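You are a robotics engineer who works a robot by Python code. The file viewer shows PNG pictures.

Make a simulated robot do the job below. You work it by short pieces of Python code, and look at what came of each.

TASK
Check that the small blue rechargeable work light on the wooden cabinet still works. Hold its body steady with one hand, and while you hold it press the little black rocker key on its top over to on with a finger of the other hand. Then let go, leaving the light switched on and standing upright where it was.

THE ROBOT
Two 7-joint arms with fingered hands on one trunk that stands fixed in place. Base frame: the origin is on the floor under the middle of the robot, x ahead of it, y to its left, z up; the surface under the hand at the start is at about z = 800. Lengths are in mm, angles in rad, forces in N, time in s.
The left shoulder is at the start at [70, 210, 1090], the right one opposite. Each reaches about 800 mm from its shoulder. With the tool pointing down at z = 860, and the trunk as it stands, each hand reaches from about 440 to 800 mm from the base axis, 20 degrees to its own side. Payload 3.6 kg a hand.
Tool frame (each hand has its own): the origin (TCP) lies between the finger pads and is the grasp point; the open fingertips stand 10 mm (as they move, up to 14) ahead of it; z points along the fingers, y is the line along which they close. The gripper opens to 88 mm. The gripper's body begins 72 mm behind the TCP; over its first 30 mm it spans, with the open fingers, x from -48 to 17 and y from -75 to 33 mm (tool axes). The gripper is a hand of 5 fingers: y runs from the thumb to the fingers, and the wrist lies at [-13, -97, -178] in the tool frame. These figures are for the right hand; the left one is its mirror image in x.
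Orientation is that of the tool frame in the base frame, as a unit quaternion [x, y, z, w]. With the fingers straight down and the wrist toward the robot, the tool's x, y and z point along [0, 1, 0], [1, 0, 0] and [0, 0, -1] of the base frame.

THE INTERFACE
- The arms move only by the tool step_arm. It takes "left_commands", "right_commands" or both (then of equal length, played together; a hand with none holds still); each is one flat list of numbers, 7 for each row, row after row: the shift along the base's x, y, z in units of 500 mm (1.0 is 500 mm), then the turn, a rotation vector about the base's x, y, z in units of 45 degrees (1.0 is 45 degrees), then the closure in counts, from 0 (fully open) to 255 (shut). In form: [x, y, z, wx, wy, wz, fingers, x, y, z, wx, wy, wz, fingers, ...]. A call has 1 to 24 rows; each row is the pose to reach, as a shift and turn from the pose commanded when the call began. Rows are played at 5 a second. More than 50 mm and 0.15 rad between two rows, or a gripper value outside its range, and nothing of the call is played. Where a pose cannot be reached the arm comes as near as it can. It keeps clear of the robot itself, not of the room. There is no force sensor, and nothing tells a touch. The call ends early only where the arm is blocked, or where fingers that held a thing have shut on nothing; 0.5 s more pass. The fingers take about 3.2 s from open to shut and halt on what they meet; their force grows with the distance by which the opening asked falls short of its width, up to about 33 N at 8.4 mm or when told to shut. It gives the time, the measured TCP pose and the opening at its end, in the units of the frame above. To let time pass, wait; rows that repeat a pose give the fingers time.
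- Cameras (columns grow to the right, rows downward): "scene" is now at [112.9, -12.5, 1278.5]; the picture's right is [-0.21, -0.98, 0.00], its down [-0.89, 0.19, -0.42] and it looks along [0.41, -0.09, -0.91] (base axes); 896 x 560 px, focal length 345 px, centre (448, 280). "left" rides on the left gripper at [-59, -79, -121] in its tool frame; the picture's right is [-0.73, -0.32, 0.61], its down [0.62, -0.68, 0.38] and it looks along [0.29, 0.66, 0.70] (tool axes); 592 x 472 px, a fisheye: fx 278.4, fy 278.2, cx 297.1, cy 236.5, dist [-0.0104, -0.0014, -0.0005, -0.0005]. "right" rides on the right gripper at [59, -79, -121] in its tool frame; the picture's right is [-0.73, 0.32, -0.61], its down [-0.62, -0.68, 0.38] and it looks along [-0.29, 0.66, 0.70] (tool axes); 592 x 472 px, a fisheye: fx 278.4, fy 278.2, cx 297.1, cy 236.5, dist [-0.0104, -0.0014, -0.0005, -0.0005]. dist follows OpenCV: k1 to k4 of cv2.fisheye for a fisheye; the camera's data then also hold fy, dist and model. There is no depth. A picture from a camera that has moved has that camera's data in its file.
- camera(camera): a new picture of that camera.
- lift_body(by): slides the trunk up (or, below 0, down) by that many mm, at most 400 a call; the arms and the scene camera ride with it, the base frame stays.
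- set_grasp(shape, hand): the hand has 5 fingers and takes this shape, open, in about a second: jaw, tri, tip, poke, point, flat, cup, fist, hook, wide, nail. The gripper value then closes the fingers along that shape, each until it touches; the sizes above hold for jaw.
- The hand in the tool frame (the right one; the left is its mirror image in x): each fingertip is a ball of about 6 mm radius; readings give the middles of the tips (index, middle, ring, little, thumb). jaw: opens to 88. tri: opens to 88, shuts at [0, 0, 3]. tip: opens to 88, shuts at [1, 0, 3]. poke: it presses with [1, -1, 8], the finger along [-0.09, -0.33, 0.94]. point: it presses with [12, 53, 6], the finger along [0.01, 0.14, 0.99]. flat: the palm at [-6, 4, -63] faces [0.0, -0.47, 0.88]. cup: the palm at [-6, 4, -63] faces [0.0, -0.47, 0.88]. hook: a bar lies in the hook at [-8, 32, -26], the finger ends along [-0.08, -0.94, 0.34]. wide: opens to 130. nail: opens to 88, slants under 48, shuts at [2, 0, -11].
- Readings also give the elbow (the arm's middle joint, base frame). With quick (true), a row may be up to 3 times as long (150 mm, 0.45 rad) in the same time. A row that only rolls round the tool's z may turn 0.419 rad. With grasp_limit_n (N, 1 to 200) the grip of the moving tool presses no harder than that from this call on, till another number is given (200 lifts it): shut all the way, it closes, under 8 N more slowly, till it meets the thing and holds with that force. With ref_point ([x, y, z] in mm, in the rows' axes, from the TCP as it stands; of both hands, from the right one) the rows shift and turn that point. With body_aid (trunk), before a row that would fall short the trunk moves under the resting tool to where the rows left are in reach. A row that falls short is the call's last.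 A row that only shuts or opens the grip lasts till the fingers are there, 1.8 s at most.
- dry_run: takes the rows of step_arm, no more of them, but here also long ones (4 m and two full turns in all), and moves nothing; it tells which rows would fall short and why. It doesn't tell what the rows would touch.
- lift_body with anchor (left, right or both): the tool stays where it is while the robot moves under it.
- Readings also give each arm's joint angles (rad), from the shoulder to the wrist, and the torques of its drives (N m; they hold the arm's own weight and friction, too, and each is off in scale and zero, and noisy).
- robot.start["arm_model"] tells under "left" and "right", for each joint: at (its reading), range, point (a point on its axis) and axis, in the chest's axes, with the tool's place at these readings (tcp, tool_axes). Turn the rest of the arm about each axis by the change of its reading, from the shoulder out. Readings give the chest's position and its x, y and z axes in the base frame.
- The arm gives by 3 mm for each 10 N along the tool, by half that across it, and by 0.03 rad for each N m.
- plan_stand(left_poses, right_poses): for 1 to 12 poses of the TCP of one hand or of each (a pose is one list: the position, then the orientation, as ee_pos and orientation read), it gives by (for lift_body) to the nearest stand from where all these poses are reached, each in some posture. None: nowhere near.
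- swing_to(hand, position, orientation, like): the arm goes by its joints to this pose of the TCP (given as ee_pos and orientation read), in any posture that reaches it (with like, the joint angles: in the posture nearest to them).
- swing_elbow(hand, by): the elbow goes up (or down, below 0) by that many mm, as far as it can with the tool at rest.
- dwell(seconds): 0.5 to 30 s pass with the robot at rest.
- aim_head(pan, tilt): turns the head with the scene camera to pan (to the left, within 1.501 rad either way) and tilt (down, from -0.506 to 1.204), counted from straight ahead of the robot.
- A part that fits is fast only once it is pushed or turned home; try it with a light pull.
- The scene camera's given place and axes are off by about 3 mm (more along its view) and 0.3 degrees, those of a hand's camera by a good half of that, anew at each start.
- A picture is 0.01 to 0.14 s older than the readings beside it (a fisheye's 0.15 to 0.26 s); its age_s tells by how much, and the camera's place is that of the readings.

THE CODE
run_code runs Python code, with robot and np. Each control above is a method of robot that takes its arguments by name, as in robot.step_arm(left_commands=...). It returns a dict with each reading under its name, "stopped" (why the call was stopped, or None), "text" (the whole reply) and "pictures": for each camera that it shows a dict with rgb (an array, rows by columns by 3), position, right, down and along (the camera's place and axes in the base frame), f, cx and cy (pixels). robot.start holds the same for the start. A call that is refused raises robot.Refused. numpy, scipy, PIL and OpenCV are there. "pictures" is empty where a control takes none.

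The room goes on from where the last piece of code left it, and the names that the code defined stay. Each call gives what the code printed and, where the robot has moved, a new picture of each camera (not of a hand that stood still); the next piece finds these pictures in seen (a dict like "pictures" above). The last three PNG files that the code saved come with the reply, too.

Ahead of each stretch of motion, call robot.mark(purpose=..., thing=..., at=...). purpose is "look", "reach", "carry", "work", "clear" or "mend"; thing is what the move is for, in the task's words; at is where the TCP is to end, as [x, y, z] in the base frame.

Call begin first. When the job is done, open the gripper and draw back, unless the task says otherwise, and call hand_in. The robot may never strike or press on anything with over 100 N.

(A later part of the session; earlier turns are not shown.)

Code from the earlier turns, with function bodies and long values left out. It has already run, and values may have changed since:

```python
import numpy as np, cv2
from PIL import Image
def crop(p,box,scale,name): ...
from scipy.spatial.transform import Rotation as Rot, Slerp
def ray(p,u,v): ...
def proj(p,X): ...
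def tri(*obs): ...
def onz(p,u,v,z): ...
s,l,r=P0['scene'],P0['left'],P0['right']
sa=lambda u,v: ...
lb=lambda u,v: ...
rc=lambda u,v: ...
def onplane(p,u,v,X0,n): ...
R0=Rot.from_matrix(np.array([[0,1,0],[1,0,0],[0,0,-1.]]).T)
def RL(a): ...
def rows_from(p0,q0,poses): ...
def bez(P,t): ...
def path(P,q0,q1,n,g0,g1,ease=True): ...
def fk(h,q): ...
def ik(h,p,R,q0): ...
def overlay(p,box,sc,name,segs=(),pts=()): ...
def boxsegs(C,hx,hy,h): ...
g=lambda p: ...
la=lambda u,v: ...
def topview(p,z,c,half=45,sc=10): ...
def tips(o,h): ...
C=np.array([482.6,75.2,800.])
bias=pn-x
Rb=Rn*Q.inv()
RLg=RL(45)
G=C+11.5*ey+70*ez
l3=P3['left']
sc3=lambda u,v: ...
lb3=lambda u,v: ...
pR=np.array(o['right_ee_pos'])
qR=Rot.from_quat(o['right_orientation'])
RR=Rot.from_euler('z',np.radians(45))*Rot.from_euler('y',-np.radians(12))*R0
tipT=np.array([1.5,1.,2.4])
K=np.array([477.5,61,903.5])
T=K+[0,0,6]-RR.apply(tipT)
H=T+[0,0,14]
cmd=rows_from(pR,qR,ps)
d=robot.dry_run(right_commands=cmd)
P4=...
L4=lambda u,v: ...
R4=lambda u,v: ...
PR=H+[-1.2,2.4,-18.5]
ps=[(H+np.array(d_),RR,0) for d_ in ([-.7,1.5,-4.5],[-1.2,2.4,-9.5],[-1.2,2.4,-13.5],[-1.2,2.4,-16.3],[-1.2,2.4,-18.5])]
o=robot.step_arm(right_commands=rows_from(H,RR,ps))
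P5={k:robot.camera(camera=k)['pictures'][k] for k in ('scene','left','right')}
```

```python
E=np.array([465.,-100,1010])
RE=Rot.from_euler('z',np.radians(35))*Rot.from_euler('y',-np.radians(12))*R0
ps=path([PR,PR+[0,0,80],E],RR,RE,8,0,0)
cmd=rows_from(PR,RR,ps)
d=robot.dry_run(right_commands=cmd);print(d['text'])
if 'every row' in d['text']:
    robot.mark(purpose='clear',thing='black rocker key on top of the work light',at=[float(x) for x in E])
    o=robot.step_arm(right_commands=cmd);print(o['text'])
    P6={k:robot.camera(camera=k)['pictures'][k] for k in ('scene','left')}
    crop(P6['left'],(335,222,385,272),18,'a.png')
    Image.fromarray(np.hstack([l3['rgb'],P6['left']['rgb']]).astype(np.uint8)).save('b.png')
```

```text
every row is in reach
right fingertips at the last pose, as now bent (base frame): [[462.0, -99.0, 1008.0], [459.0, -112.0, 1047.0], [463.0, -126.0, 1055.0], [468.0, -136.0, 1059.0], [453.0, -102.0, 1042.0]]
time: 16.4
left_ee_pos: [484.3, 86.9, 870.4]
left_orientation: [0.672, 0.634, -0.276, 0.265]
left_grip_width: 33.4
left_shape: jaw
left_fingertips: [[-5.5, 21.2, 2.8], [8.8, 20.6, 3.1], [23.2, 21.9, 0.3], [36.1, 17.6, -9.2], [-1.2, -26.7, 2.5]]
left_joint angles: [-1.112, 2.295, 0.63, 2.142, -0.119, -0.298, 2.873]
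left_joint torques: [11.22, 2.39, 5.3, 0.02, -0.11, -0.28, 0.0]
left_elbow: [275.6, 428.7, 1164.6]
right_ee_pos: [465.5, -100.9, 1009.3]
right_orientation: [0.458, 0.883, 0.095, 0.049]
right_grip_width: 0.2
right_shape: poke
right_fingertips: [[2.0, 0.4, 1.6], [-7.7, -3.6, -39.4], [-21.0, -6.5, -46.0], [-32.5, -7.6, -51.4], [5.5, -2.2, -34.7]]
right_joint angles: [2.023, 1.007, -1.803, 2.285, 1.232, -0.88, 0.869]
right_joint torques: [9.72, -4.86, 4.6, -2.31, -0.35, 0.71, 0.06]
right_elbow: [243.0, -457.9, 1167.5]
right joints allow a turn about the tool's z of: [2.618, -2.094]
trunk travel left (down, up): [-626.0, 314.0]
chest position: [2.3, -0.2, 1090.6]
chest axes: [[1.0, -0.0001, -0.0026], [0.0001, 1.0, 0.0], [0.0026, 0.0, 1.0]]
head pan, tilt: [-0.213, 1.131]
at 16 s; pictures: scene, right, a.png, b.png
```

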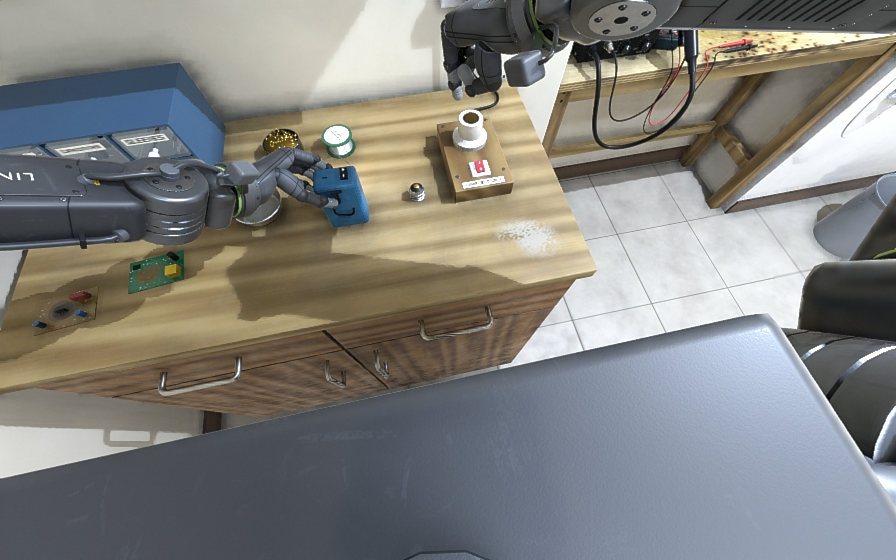

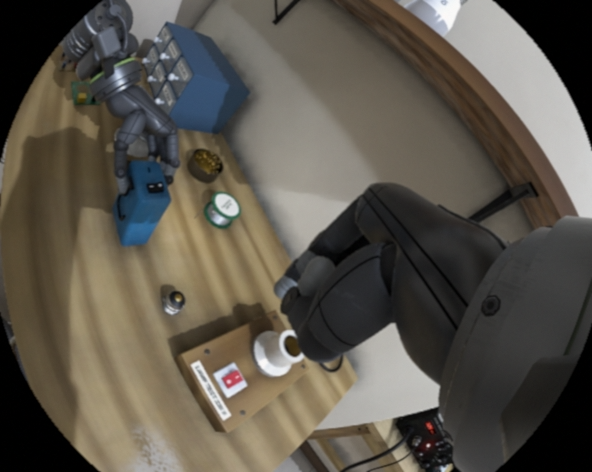

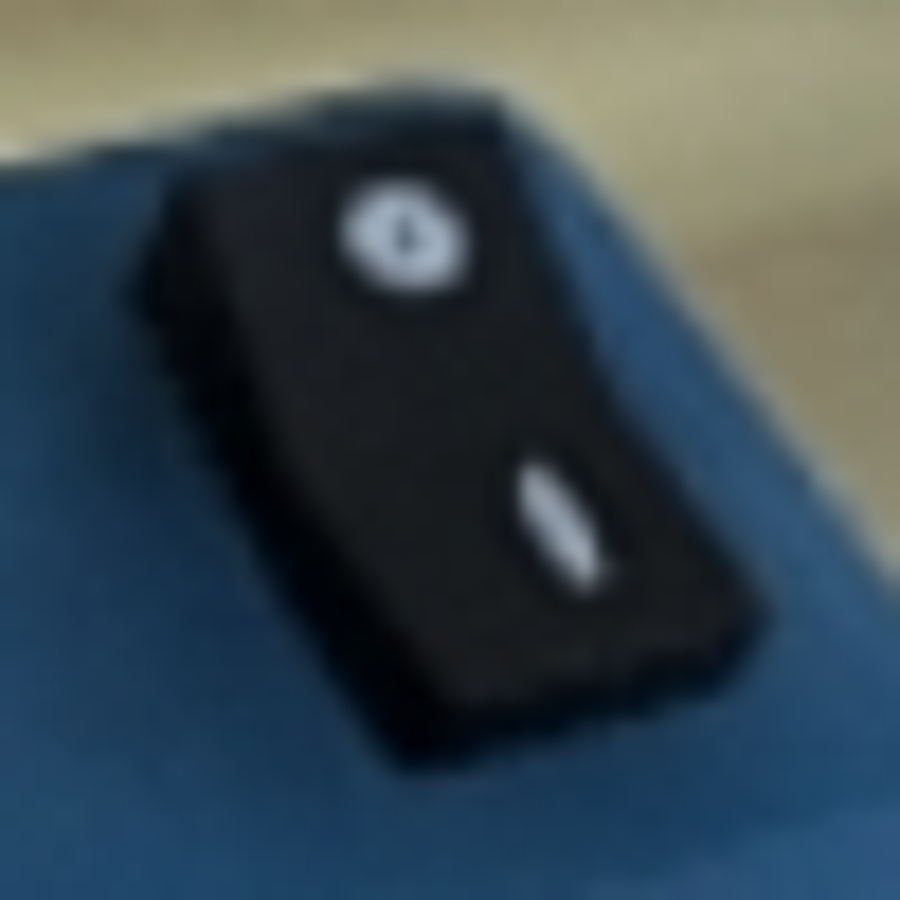

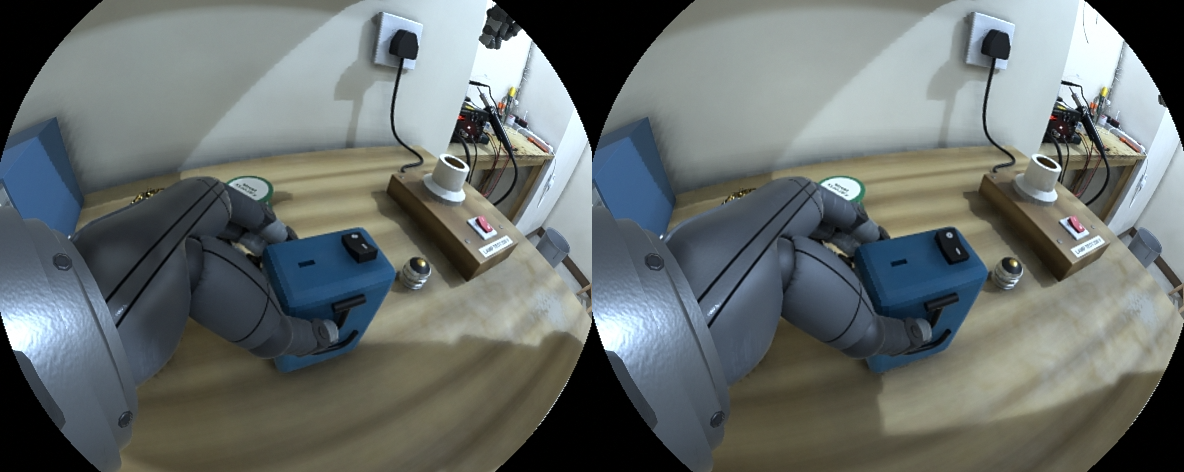

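```python
zt=RLg.apply([0,0,1])
EL=np.array([475.,200,1010])
ps=[(G,RLg,0)]+path([G,G-90*zt,EL],RLg,RL(60),8,0,0)
cmd=rows_from(G,RLg,ps)
q=np.array(o['left_joint angles'])
for p,R,_ in ps:
    q,e=ik('left',p-bias,Rb.inv()*R,q);print(q.round(2),round(e,1))
d=robot.dry_run(left_commands=cmd);print(d['text'])
if 'every row' in d['text']:
    robot.mark(purpose='clear',thing='body of the blue work light',at=[float(x) for x in EL])
    o=robot.step_arm(left_commands=cmd);print(o['text'])
    P7={k:robot.camera(camera=k)['pictures'][k] for k in ('scene','left','right')}
    both=np.hstack([s['rgb'][0:260,200:540],P7['scene']['rgb'][0:260,200:540]]).astype(np.uint8)
    Image.fromarray(both).resize((1360,520),Image.BICUBIC).save('a.png')
    u,v=proj(P7['left'],C+[0,0,60])[0].astype(int)
    overlay(P7['left'],(u-55,v-55,u+55,v+55),8,'b.png',boxsegs(C,18.5,30,96))
```

```text
[-1.11  2.3   0.63  2.14 -0.12 -0.29  2.87] 0.2
[-1.07  2.26  0.62  2.15  0.06 -0.27  2.69] 0.0
[-0.95  2.26  0.55  2.17  0.17 -0.22  2.6 ] 0.0
[-0.79  2.29  0.42  2.18  0.21 -0.17  2.61] 0.0
[-0.65  2.29  0.34  2.19  0.6  -0.12  2.23] 0.0
[-0.48  2.39  0.18  2.19 -0.1  -0.02  3.  ] 0.0
[-0.38  2.43  0.12  2.18 -0.08  0.05  3.  ] 0.0
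[-0.29  2.44  0.07  2.17 -0.08  0.12  2.99] 2.3
[-0.24  2.49  0.03  2.16 -0.04  0.17  2.97] 0.0
every row is in reach
left fingertips at the last pose, as now bent (base frame): [[496.0, 194.0, 1010.0], [496.0, 206.0, 1003.0], [497.0, 219.0, 999.0], [494.0, 236.0, 1001.0], [448.0, 200.0, 1008.0]]
time: 20.3
left_ee_pos: [475.5, 199.7, 1009.8]
left_orientation: [0.702, 0.663, -0.189, 0.179]
left_grip_width: 86.5
left_shape: jaw
left_fingertips: [[-5.8, 48.1, 2.0], [8.7, 49.8, 2.9], [24.3, 50.2, 1.7], [36.2, 46.5, -15.8], [-0.8, -50.5, 0.9]]
left_joint angles: [-0.236, 2.539, -0.003, 2.164, 0.353, 0.175, 2.604]
left_joint torques: [7.62, 6.56, 3.44, -3.45, 0.08, -0.1, 0.02]
left_elbow: [156.6, 383.5, 1329.0]
right_ee_pos: [465.8, -100.7, 1009.2]
right_orientation: [0.458, 0.883, 0.095, 0.049]
right_grip_width: 0.2
right_shape: poke
right_fingertips: [[2.0, 0.4, 1.6], [-7.7, -3.6, -39.4], [-21.0, -6.5, -46.0], [-32.5, -7.6, -51.4], [5.5, -2.2, -34.7]]
right_joint angles: [2.021, 1.005, -1.803, 2.283, 1.23, -0.878, 0.869]
right_joint torques: [9.46, -4.73, 4.65, -2.02, -0.4, 0.72, 0.06]
right_elbow: [243.0, -457.9, 1167.5]
left joints allow a turn about the tool's z of: [1.92, 0.0]
trunk travel left (down, up): [-626.0, 314.0]
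chest position: [2.0, -0.0, 1091.1]
chest axes: [[1.0, 0.0, -0.0023], [0.0, 1.0, -0.0001], [0.0023, 0.0001, 1.0]]
head pan, tilt: [-0.213, 1.131]
at 20 s; pictures: scene, left, a.png, b.png
```

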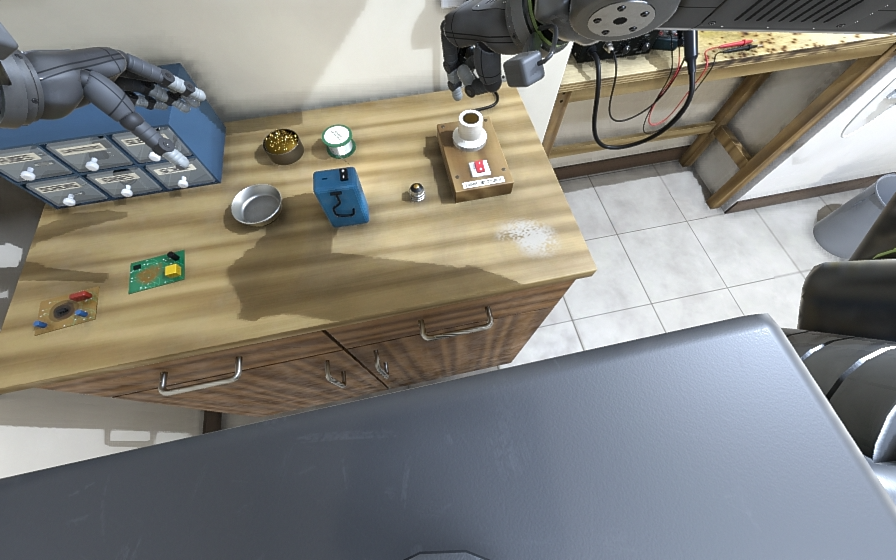

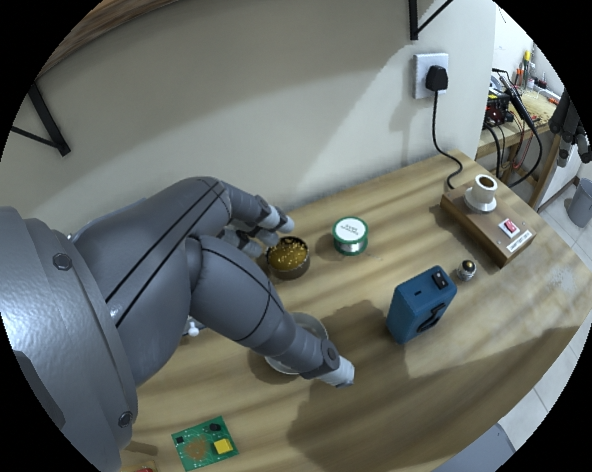

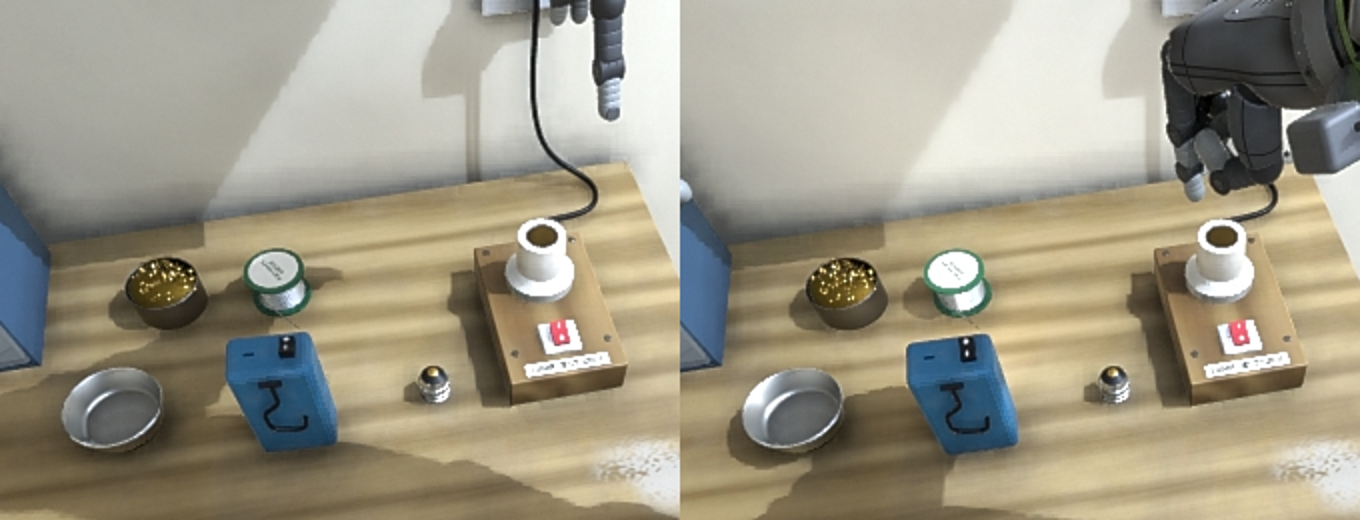

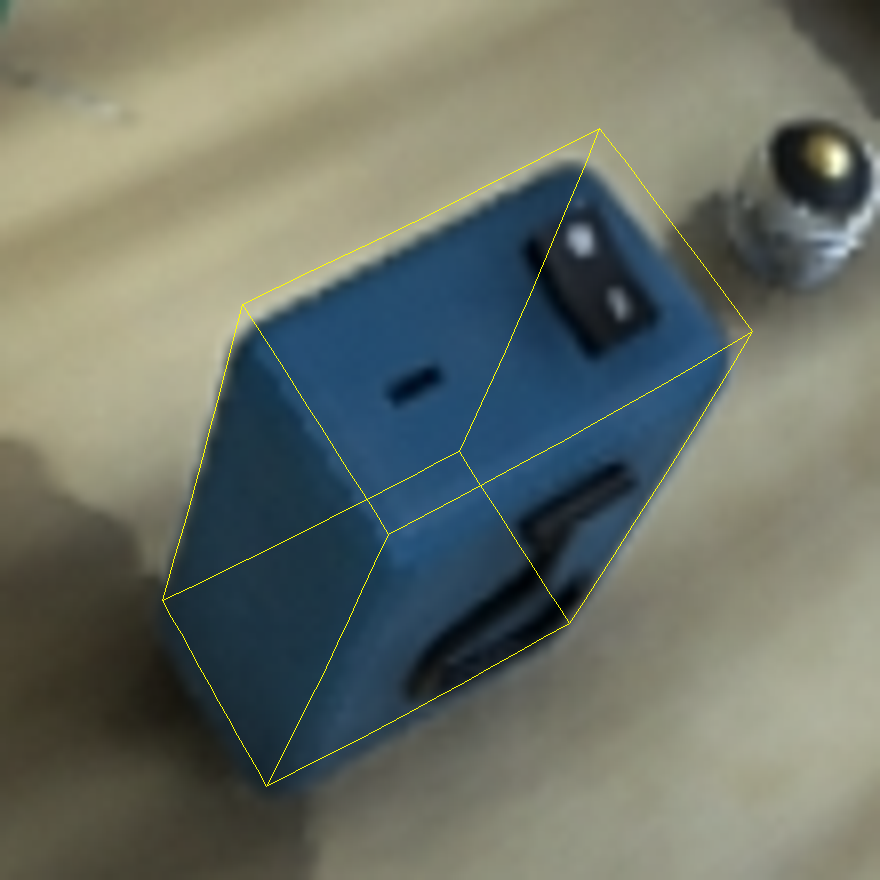

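Request:
hand_in()

```text
Handed in.
```

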